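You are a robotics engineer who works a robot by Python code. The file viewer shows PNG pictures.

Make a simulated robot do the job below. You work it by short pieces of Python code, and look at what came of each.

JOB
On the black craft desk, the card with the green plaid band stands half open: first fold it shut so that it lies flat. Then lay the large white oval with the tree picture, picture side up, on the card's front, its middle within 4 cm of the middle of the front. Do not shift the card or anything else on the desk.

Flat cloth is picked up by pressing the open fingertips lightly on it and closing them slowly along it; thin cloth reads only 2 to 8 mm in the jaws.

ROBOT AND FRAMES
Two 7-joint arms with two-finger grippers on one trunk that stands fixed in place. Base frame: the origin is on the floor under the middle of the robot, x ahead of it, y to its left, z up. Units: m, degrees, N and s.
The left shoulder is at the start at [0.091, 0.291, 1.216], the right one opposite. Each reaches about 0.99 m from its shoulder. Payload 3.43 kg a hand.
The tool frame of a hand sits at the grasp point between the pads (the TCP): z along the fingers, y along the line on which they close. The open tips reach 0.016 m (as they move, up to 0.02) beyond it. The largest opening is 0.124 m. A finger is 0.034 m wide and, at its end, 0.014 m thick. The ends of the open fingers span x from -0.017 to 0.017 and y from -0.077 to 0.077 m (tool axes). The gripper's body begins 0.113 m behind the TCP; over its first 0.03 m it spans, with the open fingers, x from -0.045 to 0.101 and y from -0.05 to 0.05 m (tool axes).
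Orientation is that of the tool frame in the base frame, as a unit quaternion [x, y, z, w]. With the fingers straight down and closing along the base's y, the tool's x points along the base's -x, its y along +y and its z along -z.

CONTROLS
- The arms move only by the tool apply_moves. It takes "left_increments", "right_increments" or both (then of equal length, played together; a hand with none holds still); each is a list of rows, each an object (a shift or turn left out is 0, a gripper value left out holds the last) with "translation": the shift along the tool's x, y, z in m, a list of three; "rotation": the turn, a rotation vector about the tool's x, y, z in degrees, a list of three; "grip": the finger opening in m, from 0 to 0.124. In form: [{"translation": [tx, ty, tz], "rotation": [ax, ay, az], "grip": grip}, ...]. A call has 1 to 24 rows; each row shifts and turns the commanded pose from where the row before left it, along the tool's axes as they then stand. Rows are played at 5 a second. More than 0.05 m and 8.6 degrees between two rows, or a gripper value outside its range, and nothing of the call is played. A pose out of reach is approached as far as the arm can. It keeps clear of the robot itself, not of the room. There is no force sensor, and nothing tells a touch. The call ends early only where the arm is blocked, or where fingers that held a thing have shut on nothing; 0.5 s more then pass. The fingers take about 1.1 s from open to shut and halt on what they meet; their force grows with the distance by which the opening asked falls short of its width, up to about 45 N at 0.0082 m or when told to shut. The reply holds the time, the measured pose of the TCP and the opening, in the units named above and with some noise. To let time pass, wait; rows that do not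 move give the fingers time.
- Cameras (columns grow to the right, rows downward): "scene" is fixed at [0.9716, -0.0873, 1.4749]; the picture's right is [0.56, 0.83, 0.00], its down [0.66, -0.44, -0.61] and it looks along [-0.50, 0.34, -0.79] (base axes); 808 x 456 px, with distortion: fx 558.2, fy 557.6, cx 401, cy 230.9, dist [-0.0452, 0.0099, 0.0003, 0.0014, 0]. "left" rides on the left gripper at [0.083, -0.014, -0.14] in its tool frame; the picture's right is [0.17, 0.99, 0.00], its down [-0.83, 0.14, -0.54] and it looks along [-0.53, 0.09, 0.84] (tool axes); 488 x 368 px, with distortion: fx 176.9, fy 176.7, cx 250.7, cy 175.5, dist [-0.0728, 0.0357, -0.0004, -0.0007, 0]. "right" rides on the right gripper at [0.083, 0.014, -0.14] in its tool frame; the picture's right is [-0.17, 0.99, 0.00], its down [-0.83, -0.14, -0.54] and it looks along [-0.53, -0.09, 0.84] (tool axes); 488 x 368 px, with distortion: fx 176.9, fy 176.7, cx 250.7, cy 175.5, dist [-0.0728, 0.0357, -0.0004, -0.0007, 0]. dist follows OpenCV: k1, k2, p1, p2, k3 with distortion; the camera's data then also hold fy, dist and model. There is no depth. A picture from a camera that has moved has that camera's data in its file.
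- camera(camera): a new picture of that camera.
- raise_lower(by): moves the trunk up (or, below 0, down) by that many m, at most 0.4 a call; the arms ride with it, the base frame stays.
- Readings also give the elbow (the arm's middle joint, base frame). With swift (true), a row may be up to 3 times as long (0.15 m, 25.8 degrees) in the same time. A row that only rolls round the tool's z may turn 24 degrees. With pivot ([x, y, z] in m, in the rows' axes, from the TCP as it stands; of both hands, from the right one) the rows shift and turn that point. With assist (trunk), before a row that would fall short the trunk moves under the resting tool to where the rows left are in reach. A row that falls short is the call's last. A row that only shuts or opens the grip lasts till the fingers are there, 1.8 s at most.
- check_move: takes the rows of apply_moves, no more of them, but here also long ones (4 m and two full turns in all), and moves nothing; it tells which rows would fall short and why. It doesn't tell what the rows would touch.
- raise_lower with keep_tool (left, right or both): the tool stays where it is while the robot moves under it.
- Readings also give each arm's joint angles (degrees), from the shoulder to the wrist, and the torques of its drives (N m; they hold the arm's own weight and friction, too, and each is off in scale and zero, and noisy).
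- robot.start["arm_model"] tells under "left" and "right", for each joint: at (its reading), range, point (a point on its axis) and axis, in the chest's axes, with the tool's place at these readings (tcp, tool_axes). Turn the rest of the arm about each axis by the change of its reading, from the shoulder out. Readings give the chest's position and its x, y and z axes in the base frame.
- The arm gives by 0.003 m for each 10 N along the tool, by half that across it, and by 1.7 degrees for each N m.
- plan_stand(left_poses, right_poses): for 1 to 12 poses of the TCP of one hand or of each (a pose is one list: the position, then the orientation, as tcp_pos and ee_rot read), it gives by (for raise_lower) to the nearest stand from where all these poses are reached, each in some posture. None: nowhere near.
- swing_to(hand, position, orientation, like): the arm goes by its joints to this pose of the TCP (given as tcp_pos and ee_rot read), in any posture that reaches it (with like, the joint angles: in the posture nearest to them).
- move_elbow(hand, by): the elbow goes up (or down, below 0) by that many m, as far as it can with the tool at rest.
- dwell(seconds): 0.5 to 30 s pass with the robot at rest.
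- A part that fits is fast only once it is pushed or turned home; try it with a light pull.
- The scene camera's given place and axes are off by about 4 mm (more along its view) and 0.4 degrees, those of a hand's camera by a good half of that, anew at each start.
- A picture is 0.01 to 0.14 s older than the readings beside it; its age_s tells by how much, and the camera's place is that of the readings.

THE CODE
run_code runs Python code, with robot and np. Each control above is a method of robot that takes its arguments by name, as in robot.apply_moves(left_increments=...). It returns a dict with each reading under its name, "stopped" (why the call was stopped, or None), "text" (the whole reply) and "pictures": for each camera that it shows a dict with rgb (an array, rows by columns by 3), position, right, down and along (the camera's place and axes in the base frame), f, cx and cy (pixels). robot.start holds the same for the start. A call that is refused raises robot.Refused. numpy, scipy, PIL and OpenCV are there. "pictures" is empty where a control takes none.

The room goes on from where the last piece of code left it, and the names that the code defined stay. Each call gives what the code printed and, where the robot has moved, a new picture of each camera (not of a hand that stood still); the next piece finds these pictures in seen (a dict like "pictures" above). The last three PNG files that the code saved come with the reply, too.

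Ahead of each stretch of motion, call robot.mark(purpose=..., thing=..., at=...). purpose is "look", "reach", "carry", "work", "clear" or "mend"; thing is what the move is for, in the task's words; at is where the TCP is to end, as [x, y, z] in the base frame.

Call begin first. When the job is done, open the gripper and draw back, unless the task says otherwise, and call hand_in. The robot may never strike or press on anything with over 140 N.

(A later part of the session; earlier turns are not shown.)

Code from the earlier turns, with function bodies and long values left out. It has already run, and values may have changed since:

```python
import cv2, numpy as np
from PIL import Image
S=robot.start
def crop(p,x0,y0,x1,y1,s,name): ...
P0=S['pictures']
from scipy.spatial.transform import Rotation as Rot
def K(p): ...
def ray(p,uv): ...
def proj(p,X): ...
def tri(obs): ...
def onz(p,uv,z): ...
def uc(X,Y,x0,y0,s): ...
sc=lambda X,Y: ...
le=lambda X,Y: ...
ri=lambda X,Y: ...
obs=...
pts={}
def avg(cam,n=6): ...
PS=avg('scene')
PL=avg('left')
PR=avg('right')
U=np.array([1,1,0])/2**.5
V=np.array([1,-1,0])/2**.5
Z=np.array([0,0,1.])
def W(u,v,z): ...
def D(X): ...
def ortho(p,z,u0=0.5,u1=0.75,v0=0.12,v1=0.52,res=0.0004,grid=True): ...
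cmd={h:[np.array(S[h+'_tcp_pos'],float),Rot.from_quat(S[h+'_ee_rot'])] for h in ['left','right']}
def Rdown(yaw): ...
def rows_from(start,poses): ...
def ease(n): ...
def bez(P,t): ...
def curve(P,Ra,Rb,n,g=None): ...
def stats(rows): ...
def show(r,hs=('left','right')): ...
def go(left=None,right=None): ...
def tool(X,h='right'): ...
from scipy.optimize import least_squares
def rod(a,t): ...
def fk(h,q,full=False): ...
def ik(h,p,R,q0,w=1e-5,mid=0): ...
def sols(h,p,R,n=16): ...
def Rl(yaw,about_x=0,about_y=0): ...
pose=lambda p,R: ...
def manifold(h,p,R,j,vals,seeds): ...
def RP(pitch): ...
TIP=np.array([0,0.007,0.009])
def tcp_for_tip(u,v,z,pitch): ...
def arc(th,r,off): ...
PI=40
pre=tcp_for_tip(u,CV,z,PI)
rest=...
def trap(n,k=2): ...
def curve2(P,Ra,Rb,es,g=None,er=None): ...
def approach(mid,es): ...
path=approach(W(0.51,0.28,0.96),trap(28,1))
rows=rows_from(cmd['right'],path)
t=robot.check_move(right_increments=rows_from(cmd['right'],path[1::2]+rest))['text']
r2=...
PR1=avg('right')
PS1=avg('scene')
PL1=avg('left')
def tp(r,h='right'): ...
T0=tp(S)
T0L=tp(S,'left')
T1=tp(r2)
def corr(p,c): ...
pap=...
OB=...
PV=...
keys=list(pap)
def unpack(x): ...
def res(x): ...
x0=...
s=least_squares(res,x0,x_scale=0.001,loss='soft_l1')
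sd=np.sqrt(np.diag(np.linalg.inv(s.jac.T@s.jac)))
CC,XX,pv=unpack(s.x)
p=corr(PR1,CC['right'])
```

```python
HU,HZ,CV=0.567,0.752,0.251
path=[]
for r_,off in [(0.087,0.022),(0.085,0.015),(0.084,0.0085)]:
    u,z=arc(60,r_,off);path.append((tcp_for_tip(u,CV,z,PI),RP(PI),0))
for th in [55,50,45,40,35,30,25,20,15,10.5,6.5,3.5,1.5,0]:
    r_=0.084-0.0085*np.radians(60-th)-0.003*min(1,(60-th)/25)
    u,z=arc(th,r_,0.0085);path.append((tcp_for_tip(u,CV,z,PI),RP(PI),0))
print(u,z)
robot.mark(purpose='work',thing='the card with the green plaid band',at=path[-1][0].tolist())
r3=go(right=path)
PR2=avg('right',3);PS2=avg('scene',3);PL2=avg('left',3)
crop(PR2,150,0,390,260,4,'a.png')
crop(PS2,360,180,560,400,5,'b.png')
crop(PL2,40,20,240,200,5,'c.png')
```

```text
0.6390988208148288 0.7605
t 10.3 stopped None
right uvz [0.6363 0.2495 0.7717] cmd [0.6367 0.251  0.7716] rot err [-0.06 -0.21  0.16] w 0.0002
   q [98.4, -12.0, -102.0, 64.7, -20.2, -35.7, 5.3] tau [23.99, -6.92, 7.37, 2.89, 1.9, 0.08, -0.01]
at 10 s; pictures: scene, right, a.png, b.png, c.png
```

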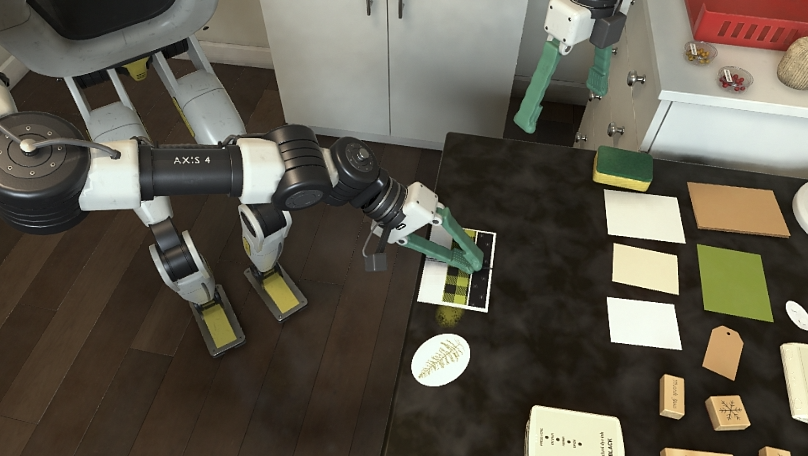

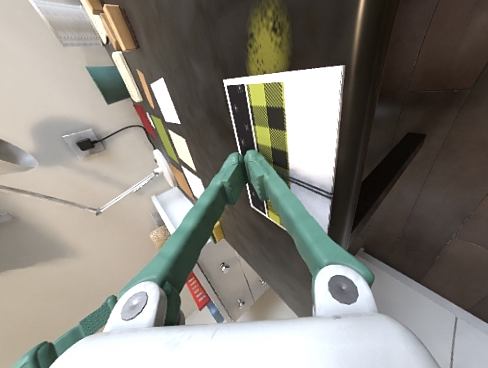

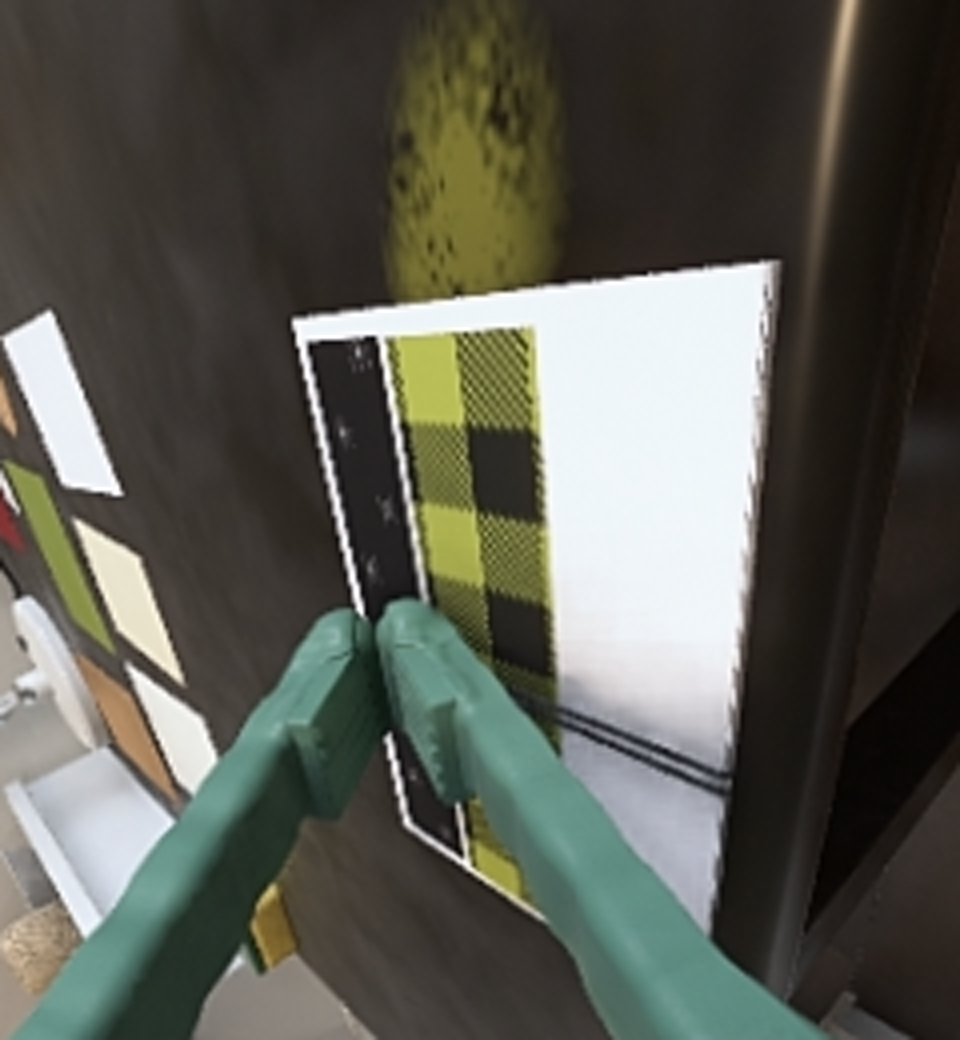

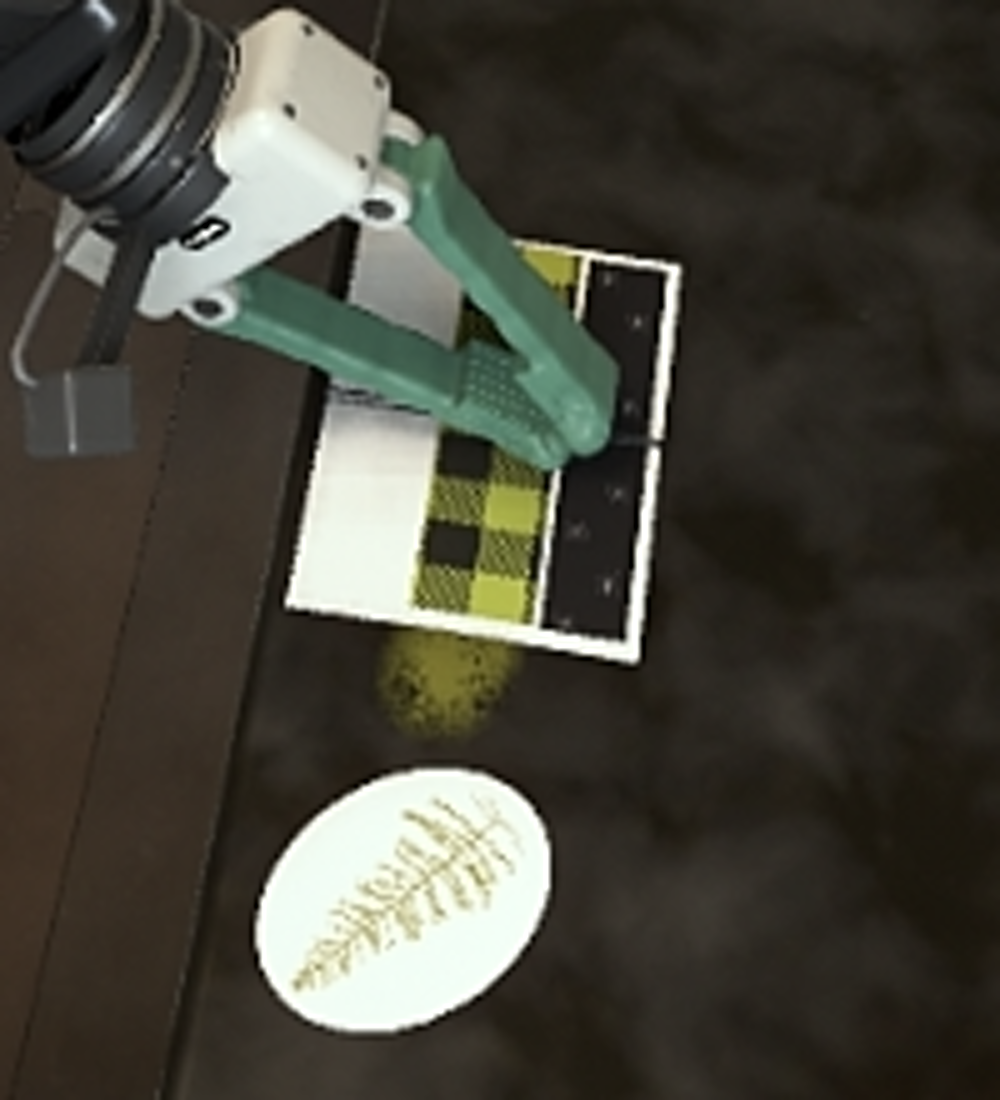

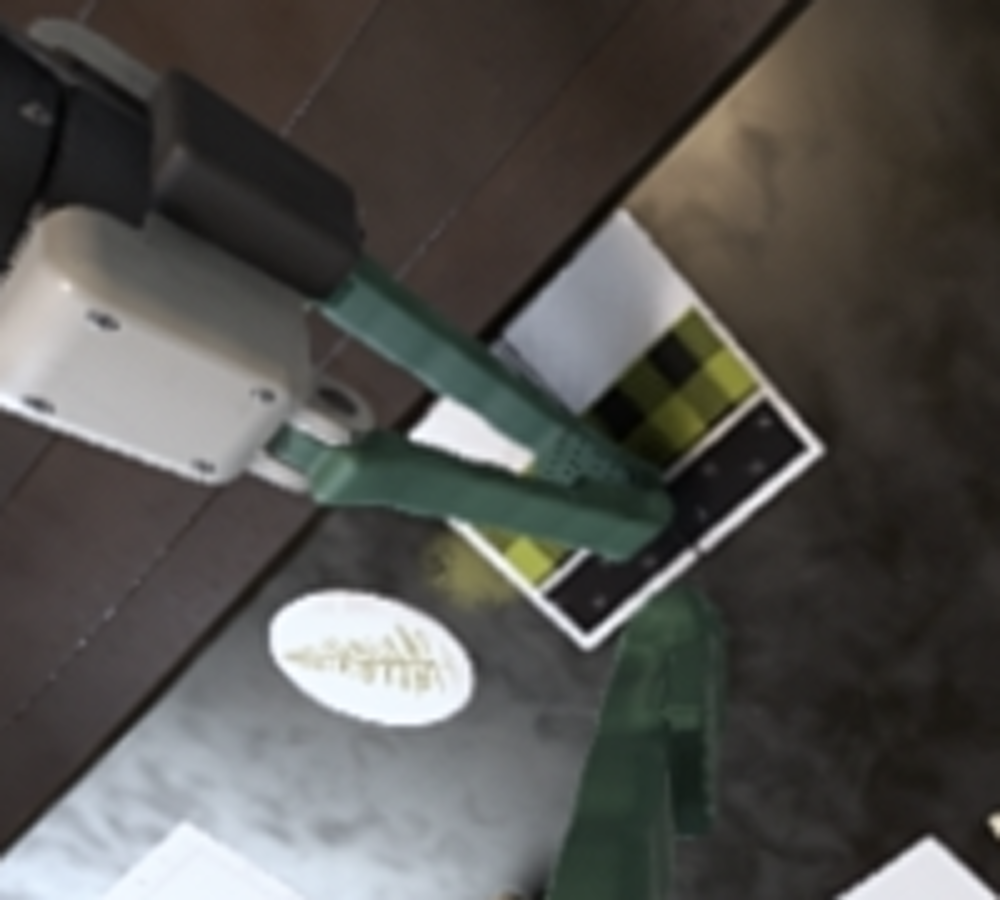

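```python
def jac(q,h='right'):
    q=np.array(q,float);P,Rt=fk(h,q);P=P+Rt@TIP;J=[]
    for i in range(7):
        d=np.zeros(7);d[i]=0.01;P2,R2=fk(h,q+d);J.append((P2+R2@TIP-P)/np.radians(0.01))
    return np.array(J)
def force(r,ref):
    J=jac(r['right_joint angles']);dt=np.array(r['right_joint torques'])-np.array(ref['right_joint torques'])
    w=1/np.array([1.5,1.5,0.8,0.8,0.25,0.25,0.2])
    return D(-np.linalg.lstsq(J*w[:,None],dt*w,rcond=None)[0])
p0=cmd['right'][0].copy()
robot.mark(purpose='work',thing='the card with the green plaid band',at=(p0-0.002*Z).tolist())
for dz in (0.0015,0.003):
    r4=go(right=[(p0-dz*Z,RP(PI))]);F=force(r4,r3);print(dz,F)
    if F[2]>3: break
```

```text
t 10.7 stopped None
right uvz [0.6382 0.249  0.7716] cmd [0.6367 0.251  0.7701] rot err [-0.14 -0.13  0.04] w 0.0002
   q [98.3, -12.2, -102.0, 64.3, -20.1, -35.6, 5.2] tau [22.97, -7.59, 6.77, 3.04, 1.61, 0.08, -0.02]
0.0015 [0.7154 0.231  0.8103]
t 11.1 stopped None
right uvz [0.6382 0.2489 0.7714] cmd [0.6367 0.251  0.7686] rot err [-0.14 -0.13  0.04] w 0.0002
   q [98.3, -12.2, -102.1, 64.3, -19.9, -35.5, 5.1] tau [21.23, -7.21, 5.82, 2.23, 1.17, 0.27, -0.07]
0.003 [-2.5396  0.7486  5.6432]
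at 11 s; pictures: scene
```

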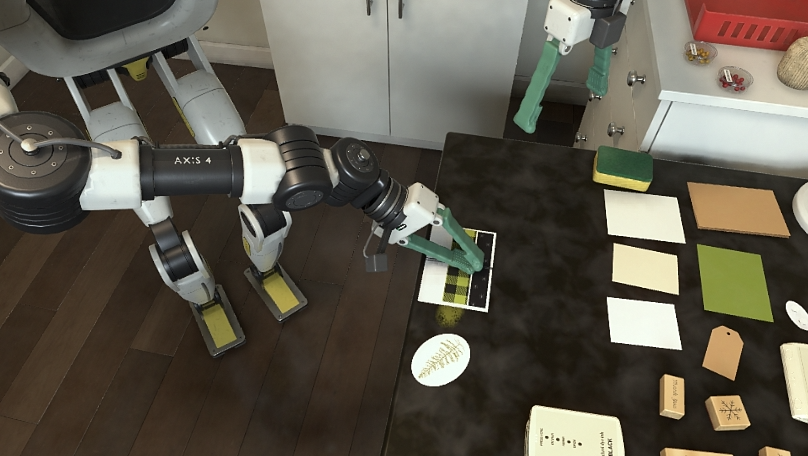

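```python
def blob(p,z,seed,thr=190,u0=0.5,u1=0.72,v0=0.14,v1=0.52,res=0.0002):
    im=ortho(p,z,u0,u1,v0,v1,res,False);g=im.min(2)
    m=(g>thr).astype(np.uint8);cs,_=cv2.findContours(m,cv2.RETR_EXTERNAL,cv2.CHAIN_APPROX_NONE)
    sp=((seed[1]-v0)/res,(u1-seed[0])/res)
    c=[c for c in cs if cv2.pointPolygonTest(c,sp,False)>0][0][:,0].astype(float)
    return np.c_[u1-c[:,1]*res,v0+c[:,0]*res]
def ell(c):
    (a,b),(w,h),ang=cv2.fitEllipse((c*1000).astype(np.float32));return np.round([a,b,w,h,ang],1),c.min(0).round(4),c.max(0).round(4)
for z in (0.751,0.753,0.755):
    print(z,ell(blob(corr(PS2,CC['scene']),z,(0.615,0.415))),ell(blob(corr(PL2,CC['left']),z,(0.615,0.415),205)))
c=blob(corr(PS2,CC['scene']),0.753,(0.58,0.31));print(c.min(0),c.max(0))
Image.fromarray(ortho(corr(PS2,CC['scene']),0.752)).save('a.png');Image.fromarray(ortho(corr(PR2,CC['right']),0.753,v1=0.40)).save('b.png');Image.fromarray(ortho(corr(PL2,CC['left']),0.752)).save('c.png')
```

```text
0.751 (array([616.1, 411.3,  68.2,  92.2,  38.8]), array([0.5766, 0.3696]), array([0.6556, 0.4532])) (array([615.9, 416.4,  68.2,  92.3,  39. ]), array([0.5766, 0.374 ]), array([0.6554, 0.4584]))
0.753 (array([616.1, 412.3,  68. ,  92. ,  38.8]), array([0.5768, 0.3706]), array([0.6554, 0.454 ])) (array([616.2, 414.4,  67.8,  91.8,  39. ]), array([0.577 , 0.3724]), array([0.6554, 0.4562]))
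0.755 (array([616.1, 413.2,  67.8,  91.7,  38.8]), array([0.577 , 0.3716]), array([0.6554, 0.4548])) (array([616.4, 412.5,  67.4,  91.3,  39. ]), array([0.5774, 0.3706]), array([0.6554, 0.454 ]))
[0.5668 0.2482] [0.6728 0.326 ]
at 11 s; pictures: a.png, b.png, c.png
```

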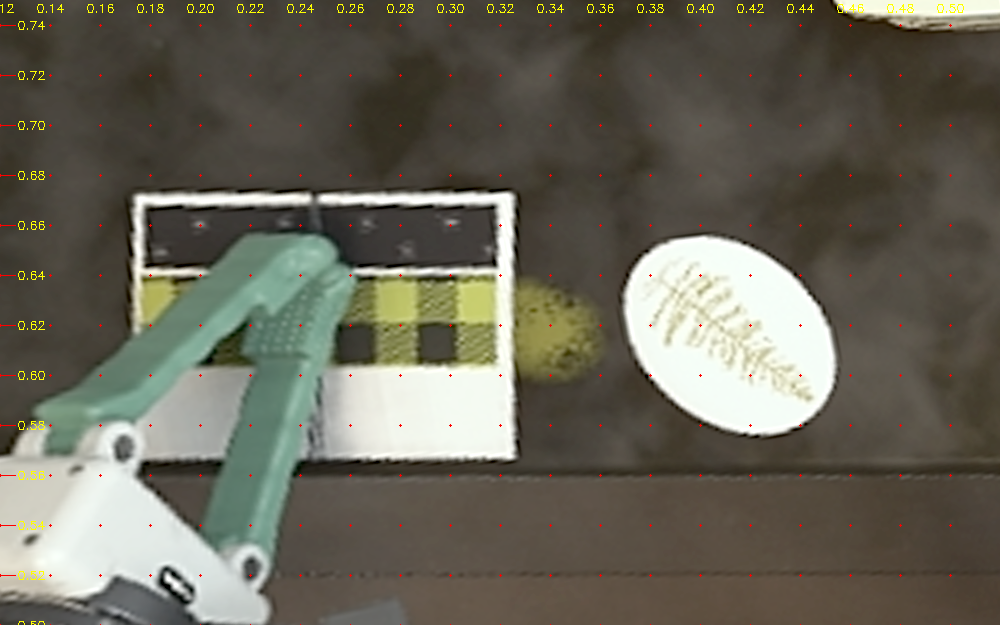

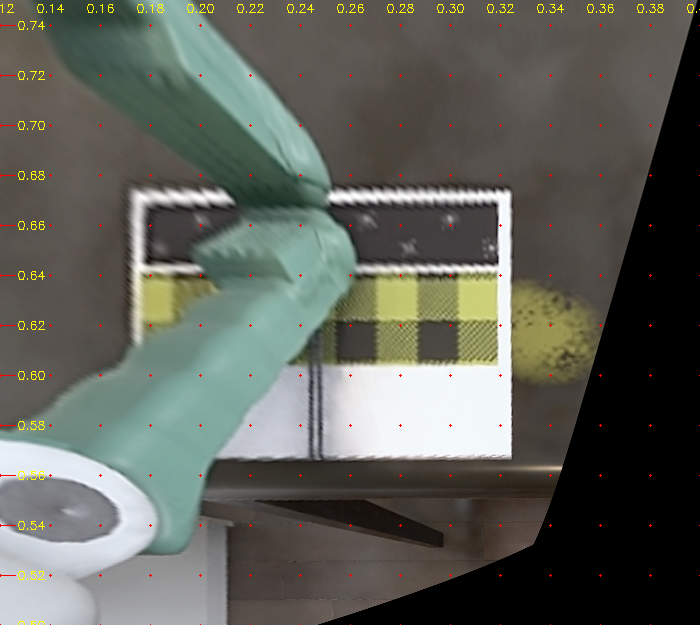

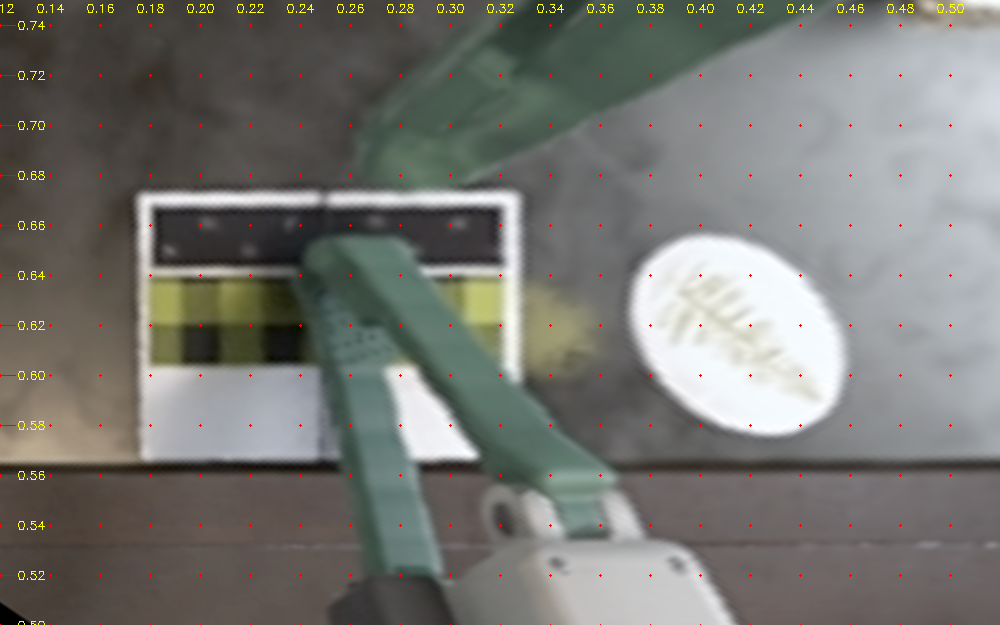

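```python
p0=cmd['right'][0].copy();hov=tcp_for_tip(0.633,0.412,0.7605+0.006,PI)
path=curve2([p0,p0+0.04*Z,hov+0.035*Z,hov],RP(PI),RP(PI),trap(10,2))
robot.mark(purpose='reach',thing='the large white oval with the tree picture',at=hov.tolist())
r5=go(right=path)
PR3=avg('right',3);PS3=avg('scene',3);PL3=avg('left',3)
crop(PR3,150,60,390,300,4,'a.png')
crop(PS3,340,200,540,420,5,'b.png')
crop(PL3,40,20,240,200,5,'c.png')
```

```text
t 13.6 stopped None
right uvz [0.6326 0.4111 0.7777] cmd [0.6306 0.412  0.7776] rot err [-0.14 -0.13  0.04] w 0.0002
   q [101.9, 0.2, -99.8, 61.9, -19.6, -21.1, -0.4] tau [27.76, -4.45, 7.18, 2.33, 2.17, 0.04, -0.02]
at 14 s; pictures: scene, right, a.png, b.png, c.png
```

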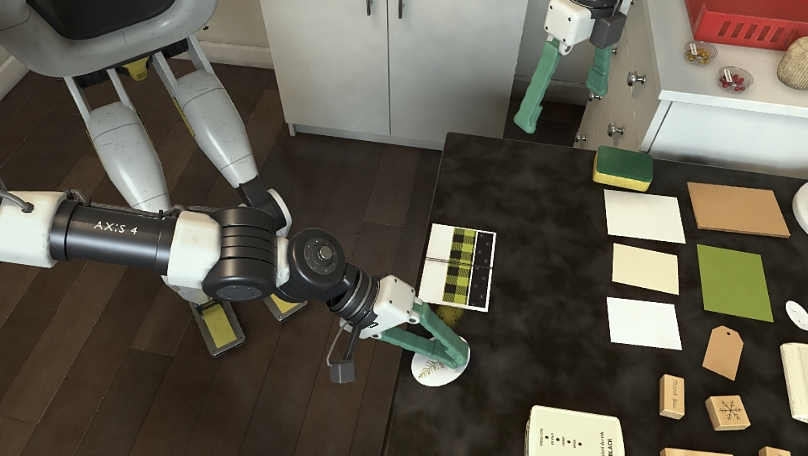

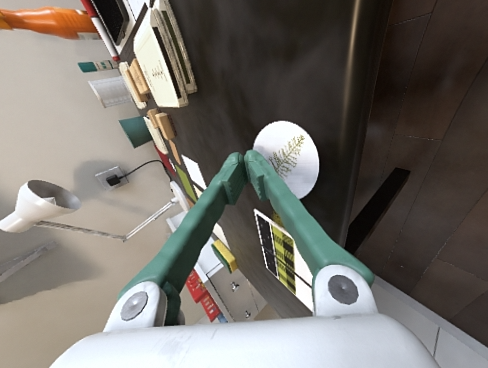

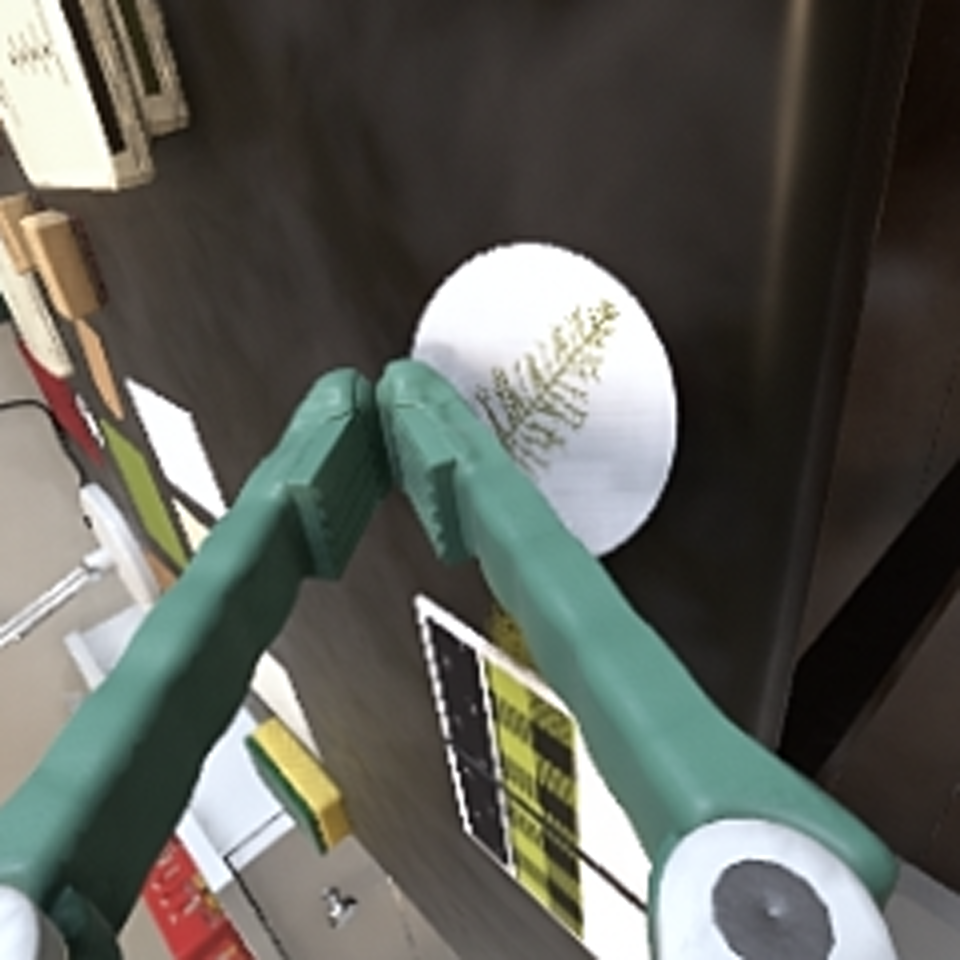

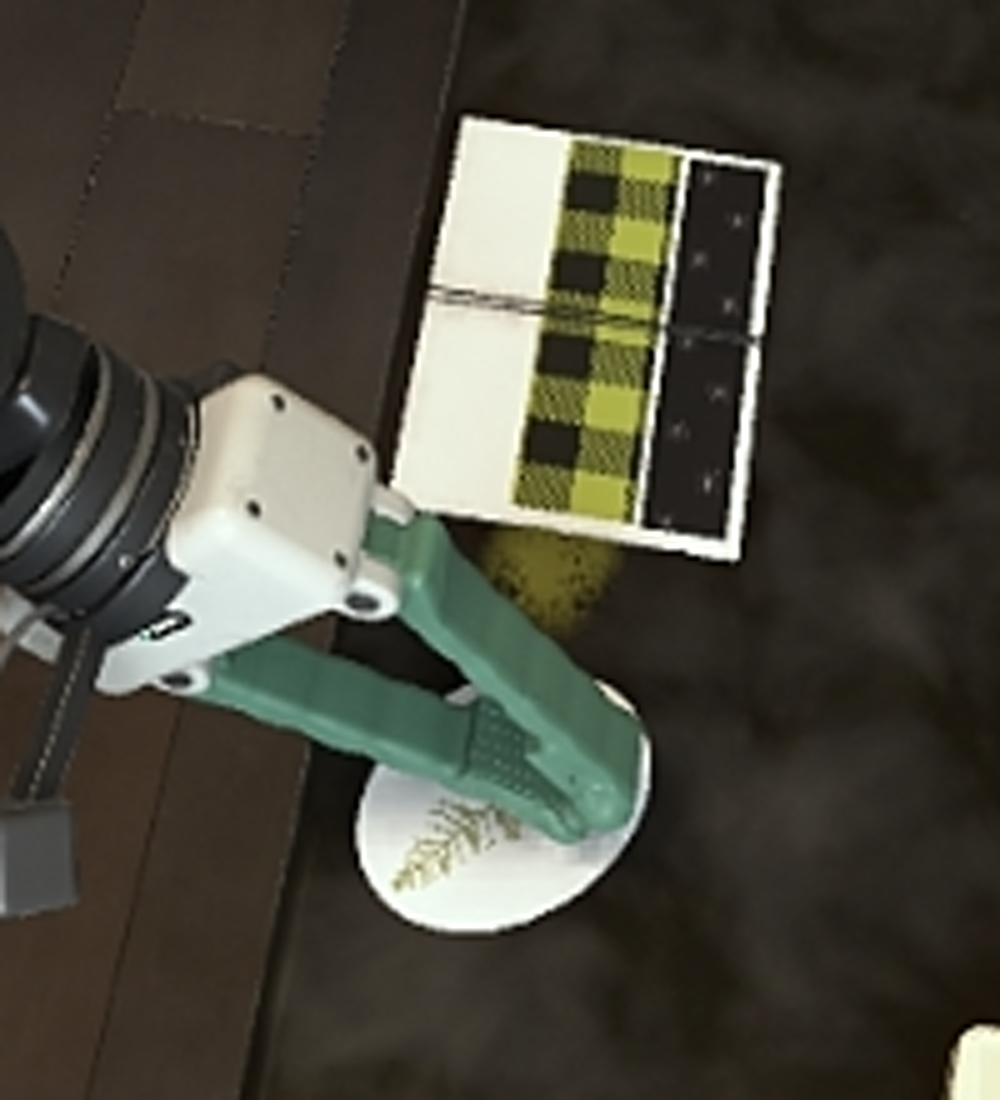

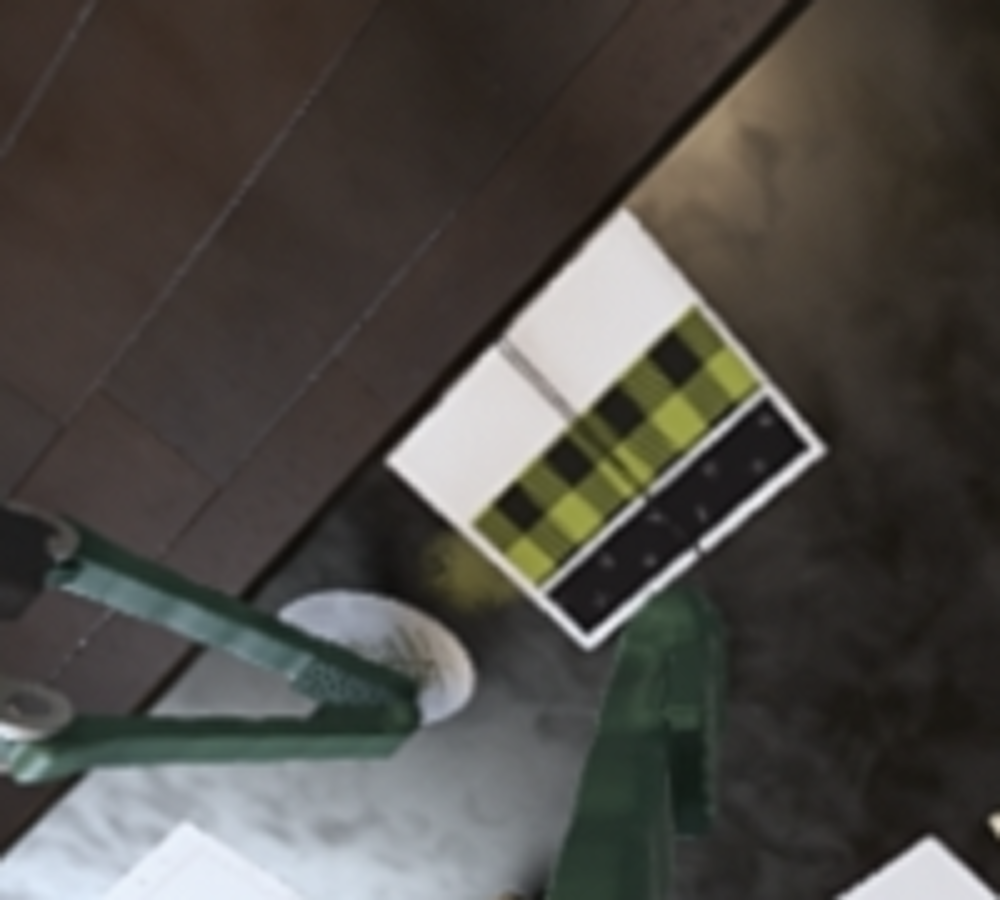

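```python
p0=cmd['right'][0].copy()
robot.mark(purpose='reach',thing='the large white oval with the tree picture',at=(p0-0.009*Z).tolist())
r6=go(right=[(p0-dz*Z,RP(PI)) for dz in (0.004,0.007,0.009)]);F=force(r6,r5);print(F)
lag=r6['right_tcp_pos'][2]-cmd['right'][0][2]
if lag<0.0013:
    r6=go(right=[(p0-0.0105*Z,RP(PI))]);F=force(r6,r5);print(F);lag=r6['right_tcp_pos'][2]-cmd['right'][0][2]
if lag>=0.0013:
    p1=cmd['right'][0].copy()
    robot.mark(purpose='work',thing='the large white oval with the tree picture',at=(p1-0.039*U).tolist())
    r7=go(right=[(p1-0.039*e*U,RP(PI)) for e in trap(8,1)]);print(force(r7,r5))
PR4=avg('right',3);PS4=avg('scene',3);PL4=avg('left',3)
crop(PR4,150,60,390,300,4,'a.png')
Image.fromarray(ortho(corr(PS4,CC['scene']),0.753)).save('b.png');Image.fromarray(ortho(corr(PR4,CC['right']),0.753)).save('c.png')
```

```text
t 14.5 stopped None
right uvz [0.6324 0.4108 0.7692] cmd [0.6306 0.412  0.7686] rot err [-0.16 -0.17  0.14] w 0.0002
   q [101.2, -0.2, -100.2, 60.8, -18.6, -20.7, -1.1] tau [26.04, -4.91, 6.13, 1.8, 1.62, 0.23, -0.08]
[-2.5039  0.4891  4.2955]
t 14.9 stopped None
right uvz [0.6324 0.4108 0.7688] cmd [0.6306 0.412  0.7671] rot err [-0.16 -0.17  0.14] w 0.0002
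   q [101.1, -0.2, -100.2, 60.7, -18.6, -20.7, -1.1] tau [24.76, -4.69, 5.38, 1.73, 1.21, 0.28, -0.06]
[-2.6696  0.6788  6.1884]
t 16.9 stopped None
right uvz [0.5924 0.4103 0.7706] cmd [0.5916 0.412  0.7671] rot err [ 0.14 -0.25 -0.24] w 0.0002
   q [101.3, 6.1, -101.7, 72.2, -17.3, -25.8, 0.4] tau [23.91, -3.39, 5.69, 2.0, 0.86, 0.15, -0.06]
[1.9879 0.2464 3.6317]
at 22 s; pictures: scene, right, a.png, b.png, c.png
```

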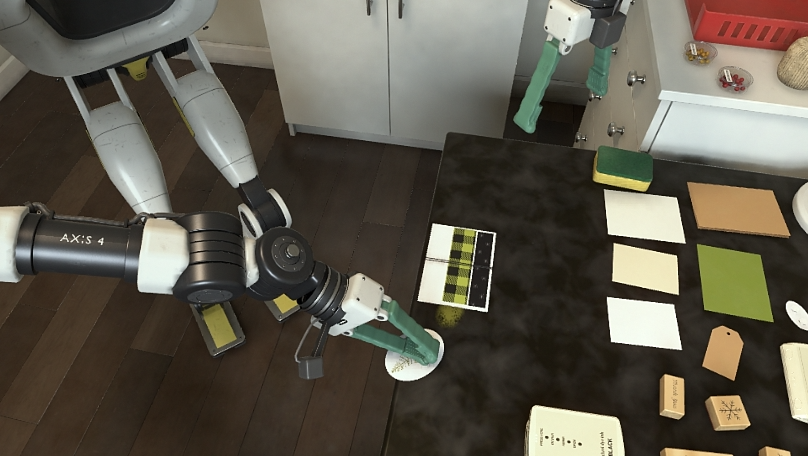

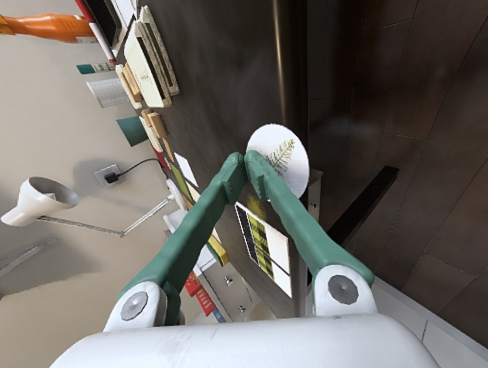

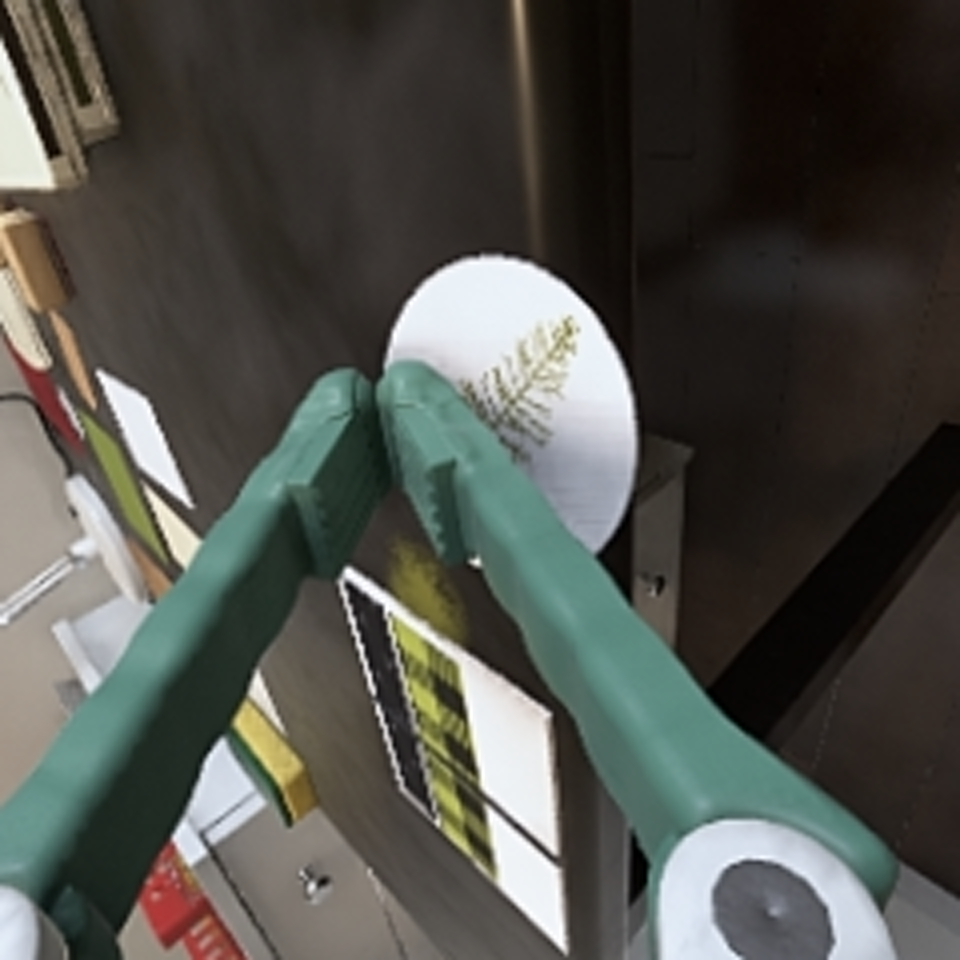

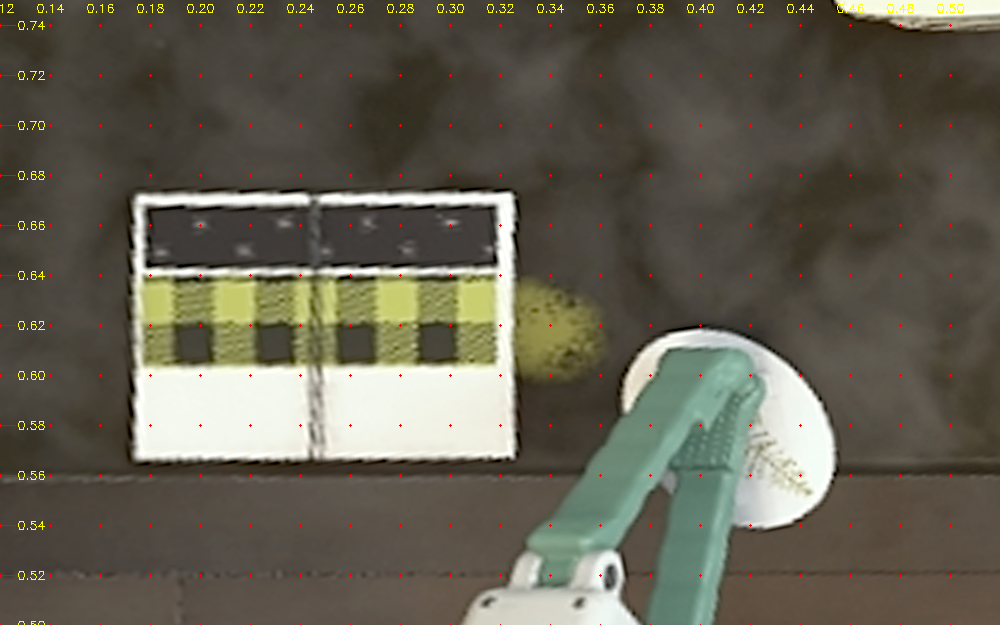

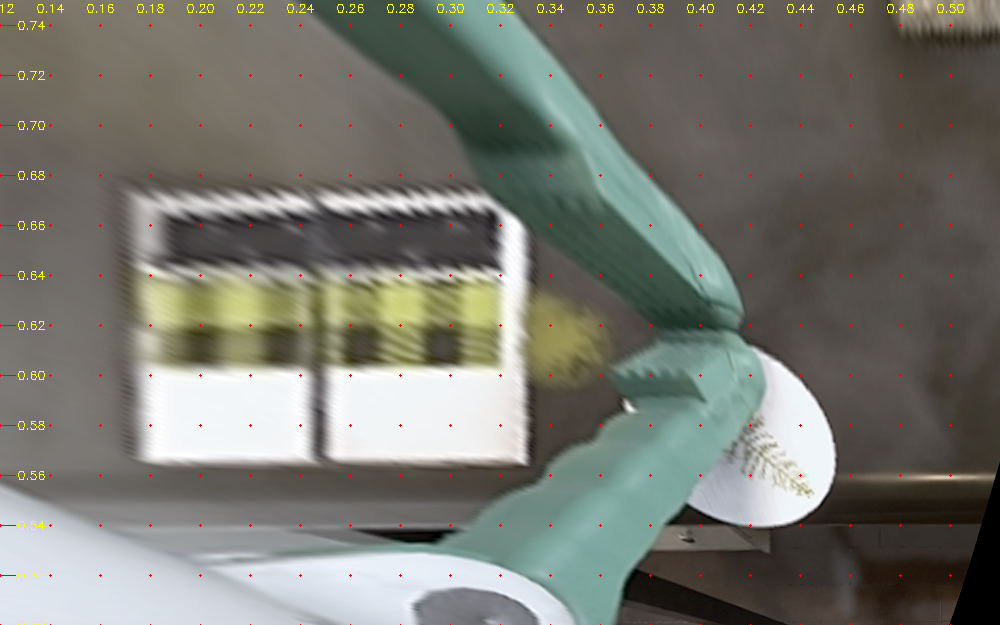

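```python
def finger_pts(g,side=1):
    # outline in tool (y,z) of one finger at opening g
    piv=np.array([0.0385,-0.1064]);c=np.array([0.0075,0.009])
    a=np.linspace(0,2*np.pi,24);P=np.r_[c+0.0075*np.c_[np.cos(a),np.sin(a)],np.linspace([0.0154,0.007],[0.045,-0.085],30),np.linspace([0.0,0.005],[0.01,-0.028],10)]
    L=np.linalg.norm(c-piv);a0=np.arcsin((c[0]-piv[0])/L);a1=np.arcsin((c[0]+g/2-piv[0])/L);d=a1-a0
    Q=P-piv;Q=np.c_[Q[:,0]*np.cos(d)+Q[:,1]*np.sin(d),-Q[:,0]*np.sin(d)+Q[:,1]*np.cos(d)]+piv
    return np.c_[np.zeros(len(Q)),side*Q[:,0],Q[:,1]]
def clear(pose,u0=0.539,zt=0.753):
    X=D(pose[0]+pose[1].apply(finger_pts(pose[2] or 0)));return np.min(np.hypot(np.maximum(0,u0-X[:,0]),np.maximum(0,X[:,2]-zt)))
p0=cmd['right'][0].copy();pg=W(0.506,0.424,0.752)
es=trap(13,2)
path=curve2([p0,p0+0.04*Z,W(0.505,0.424,0.815),pg],RP(PI),RP(0),es)
path=[(p,R,0.03*np.clip((e-0.35)/0.5,0,1)) for (p,R,_),e in zip(path,es)]
path=[(p,R,g if g>=0.012 else 0) for p,R,g in path]
print([round(clear(p),4) for p in path]);rows=rows_from(cmd['right'],path);print(stats(rows));t=robot.check_move(right_increments=rows)['text'];print(t)
if 'every' in t and min(clear(p) for p in path[2:])>0.008:
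    robot.mark(purpose='reach',thing='the large white oval with the tree picture',at=W(0.539,0.424,0.752).tolist())
    r8=go(right=path)
    PR5=avg('right',3);PS5=avg('scene',3);PL5=avg('left',3)
    crop(PR5,170,70,320,250,6,'a.png')
    Image.fromarray(ortho(corr(PS5,CC['scene']),0.753,u0=0.46)).save('b.png');crop(PL5,20,60,170,200,6,'c.png')
```

```text
[np.float64(0.0), np.float64(0.0067), np.float64(0.0161), np.float64(0.0225), np.float64(0.0263), np.float64(0.0274), np.float64(0.0261), np.float64(0.0141), np.float64(0.0106), np.float64(0.0119), np.float64(0.0141), np.float64(0.0139), np.float64(0.0135)]
(np.float64(0.01183191232678185), np.float64(3.63636363636365))
every row is in reach
t 30.1 stopped None
right uvz [0.506  0.4226 0.7526] cmd [0.506 0.424 0.752] rot err [ 0.07 -0.03  0.1 ] w 0.0306
   q [79.3, 14.3, -113.0, 67.3, 49.9, -4.7, -26.3] tau [21.35, -2.77, 4.95, 3.81, 2.4, 0.59, -0.06]
at 30 s; pictures: scene, right, a.png, b.png, c.png
```

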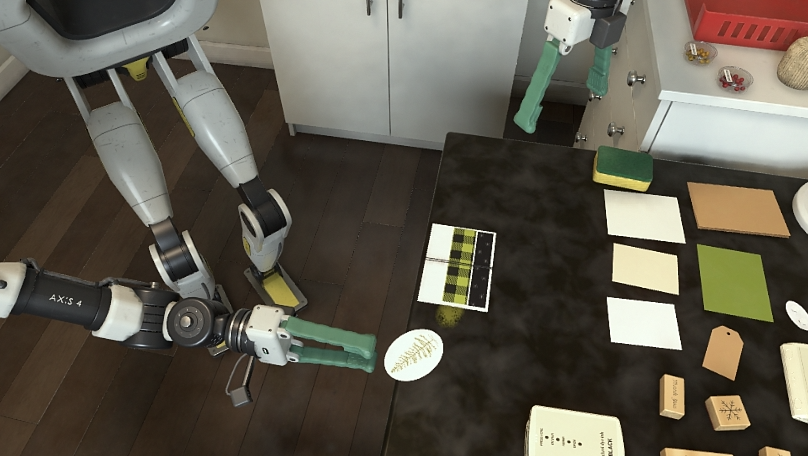

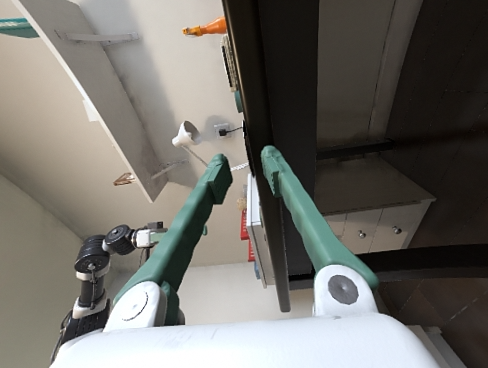

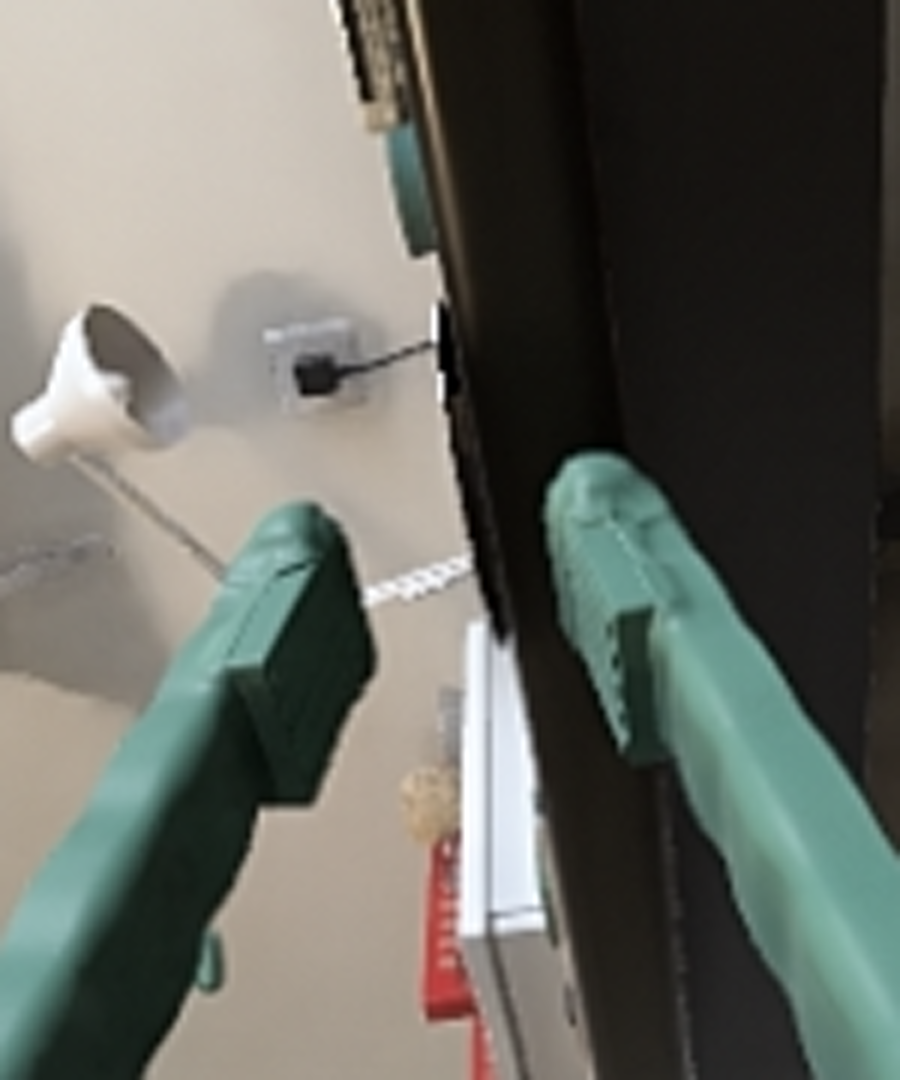

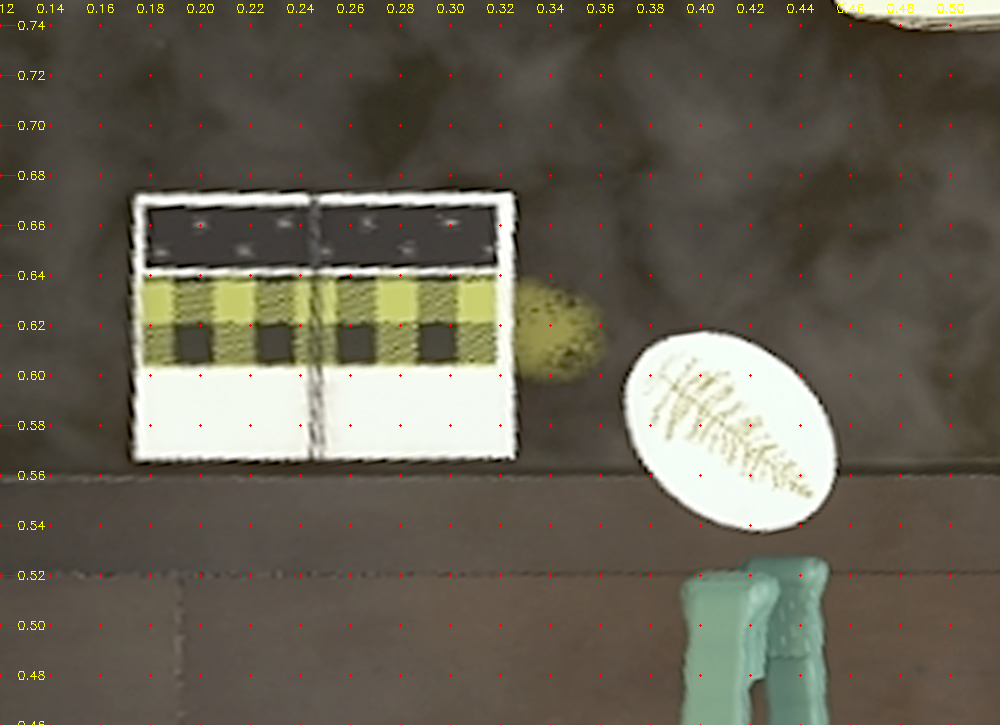

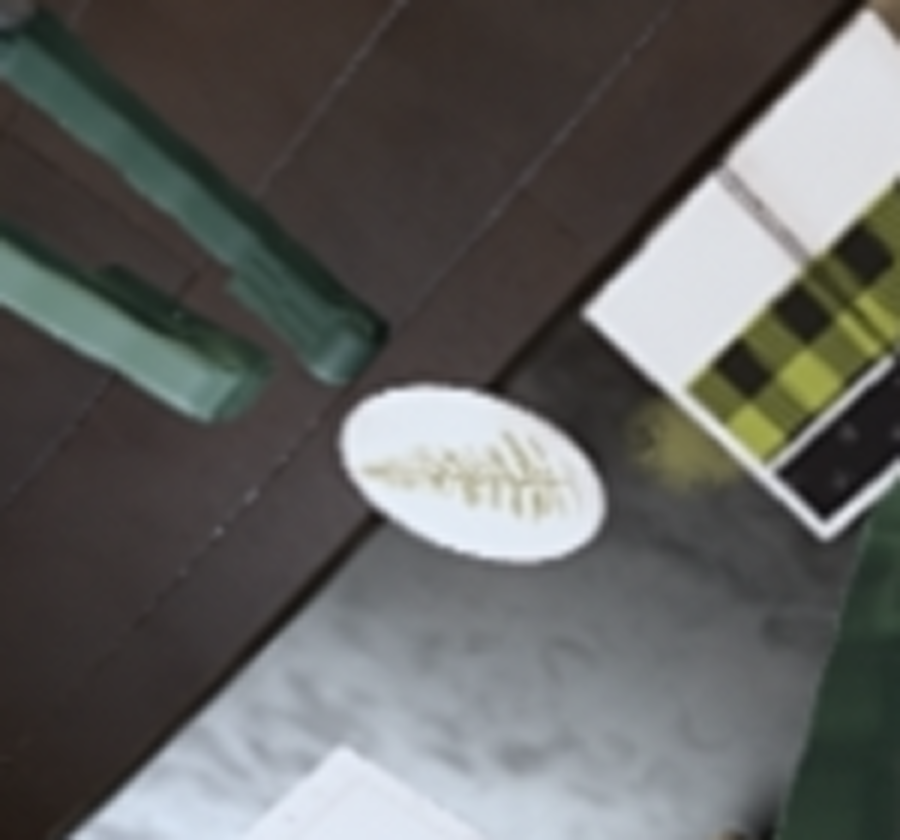

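```python
p=corr(PR5,CC['right'])
def onu(p,uv,u):
    o,d=ray(p,uv);return D(o+d*(u-o@U)/(d@U))
print('cam',D(p['position']),'tcp',D(np.array(r8['right_tcp_pos'])))
for nm,xy,u in [('oval top',(457,500),0.539),('oval top',(474,570),0.540),('oval top2',(432,315),0.56),('oval bot2',(443,315),0.56),('desk top',(440,265),0.565),('desk top',(522,665),0.565),('desk top',(535,760),0.565),('desk bottom',(605,330),0.565),('card top',(536,830),0.567)]:
    print(nm,onu(p,uc(*xy,170,70,6),u))
print(ell(blob(corr(PS5,CC['scene']),0.753,(0.58,0.415),u0=0.53)))
q=dict(PR5);q['rgb']=(255*(PR5['rgb']/255.)**0.45).astype(np.uint8);crop(q,220,100,290,240,9,'a.png')
```

```text
cam [0.3736 0.5051 0.7346] tcp [0.506  0.4226 0.7526]
oval top [0.539  0.4276 0.7528]
oval top [0.54   0.4129 0.7524]
oval top2 [0.56   0.4538 0.7529]
oval bot2 [0.56   0.4535 0.751 ]
desk top [0.565  0.461  0.7503]
desk top [0.565  0.3738 0.7488]
desk top [0.565  0.3467 0.7498]
desk bottom [0.565  0.4446 0.7229]
card top [0.567  0.3228 0.7528]
(array([577.7, 412.1,  68. ,  91.9,  39.1]), array([0.5384, 0.3704]), array([0.6172, 0.4536]))
at 30 s; pictures: a.png
```

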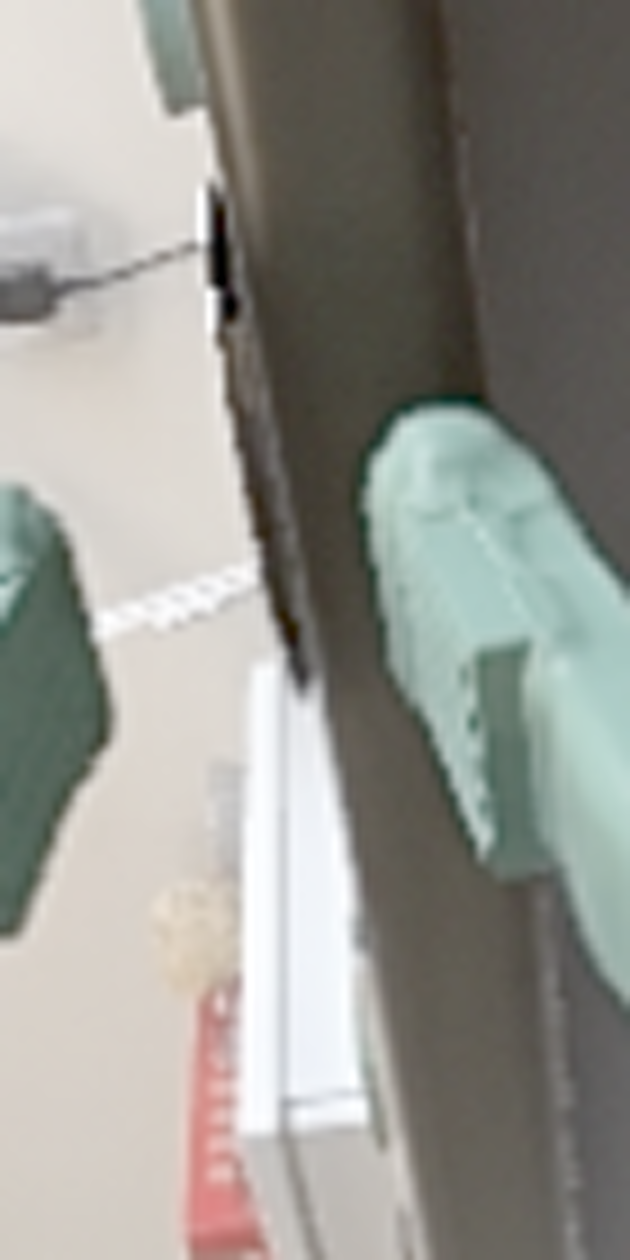

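```python
p0=cmd['right'][0].copy();pg2=W(0.540,0.422,0.7517)
robot.mark(purpose='reach',thing='the large white oval with the tree picture',at=pg2.tolist())
path=[(p0+(pg2-p0)*e,RP(0),g) for e,g in zip(trap(5,1),[0.03,0.03,0.026,0.022,0.018])]+[(pg2,RP(0),0.013),(pg2,RP(0),0)]
r9=go(right=path)
PR6=avg('right',1);PS6=avg('scene',1)
q=dict(PR6);q['rgb']=(255*(PR6['rgb']/255.)**0.6).astype(np.uint8);crop(q,170,70,320,250,6,'a.png')
crop(PS6,340,280,480,420,6,'b.png')
```

```text
t 32.3 stopped None
right uvz [0.5395 0.4216 0.7531] cmd [0.54   0.422  0.7517] rot err [ 0.12 -0.14  0.21] w 0.0004
   q [79.6, 9.3, -112.1, 59.3, 47.9, -3.4, -22.7] tau [22.01, -4.21, 4.95, 3.06, 2.53, 0.63, -0.05]
at 32 s; pictures: scene, right, a.png, b.png
```

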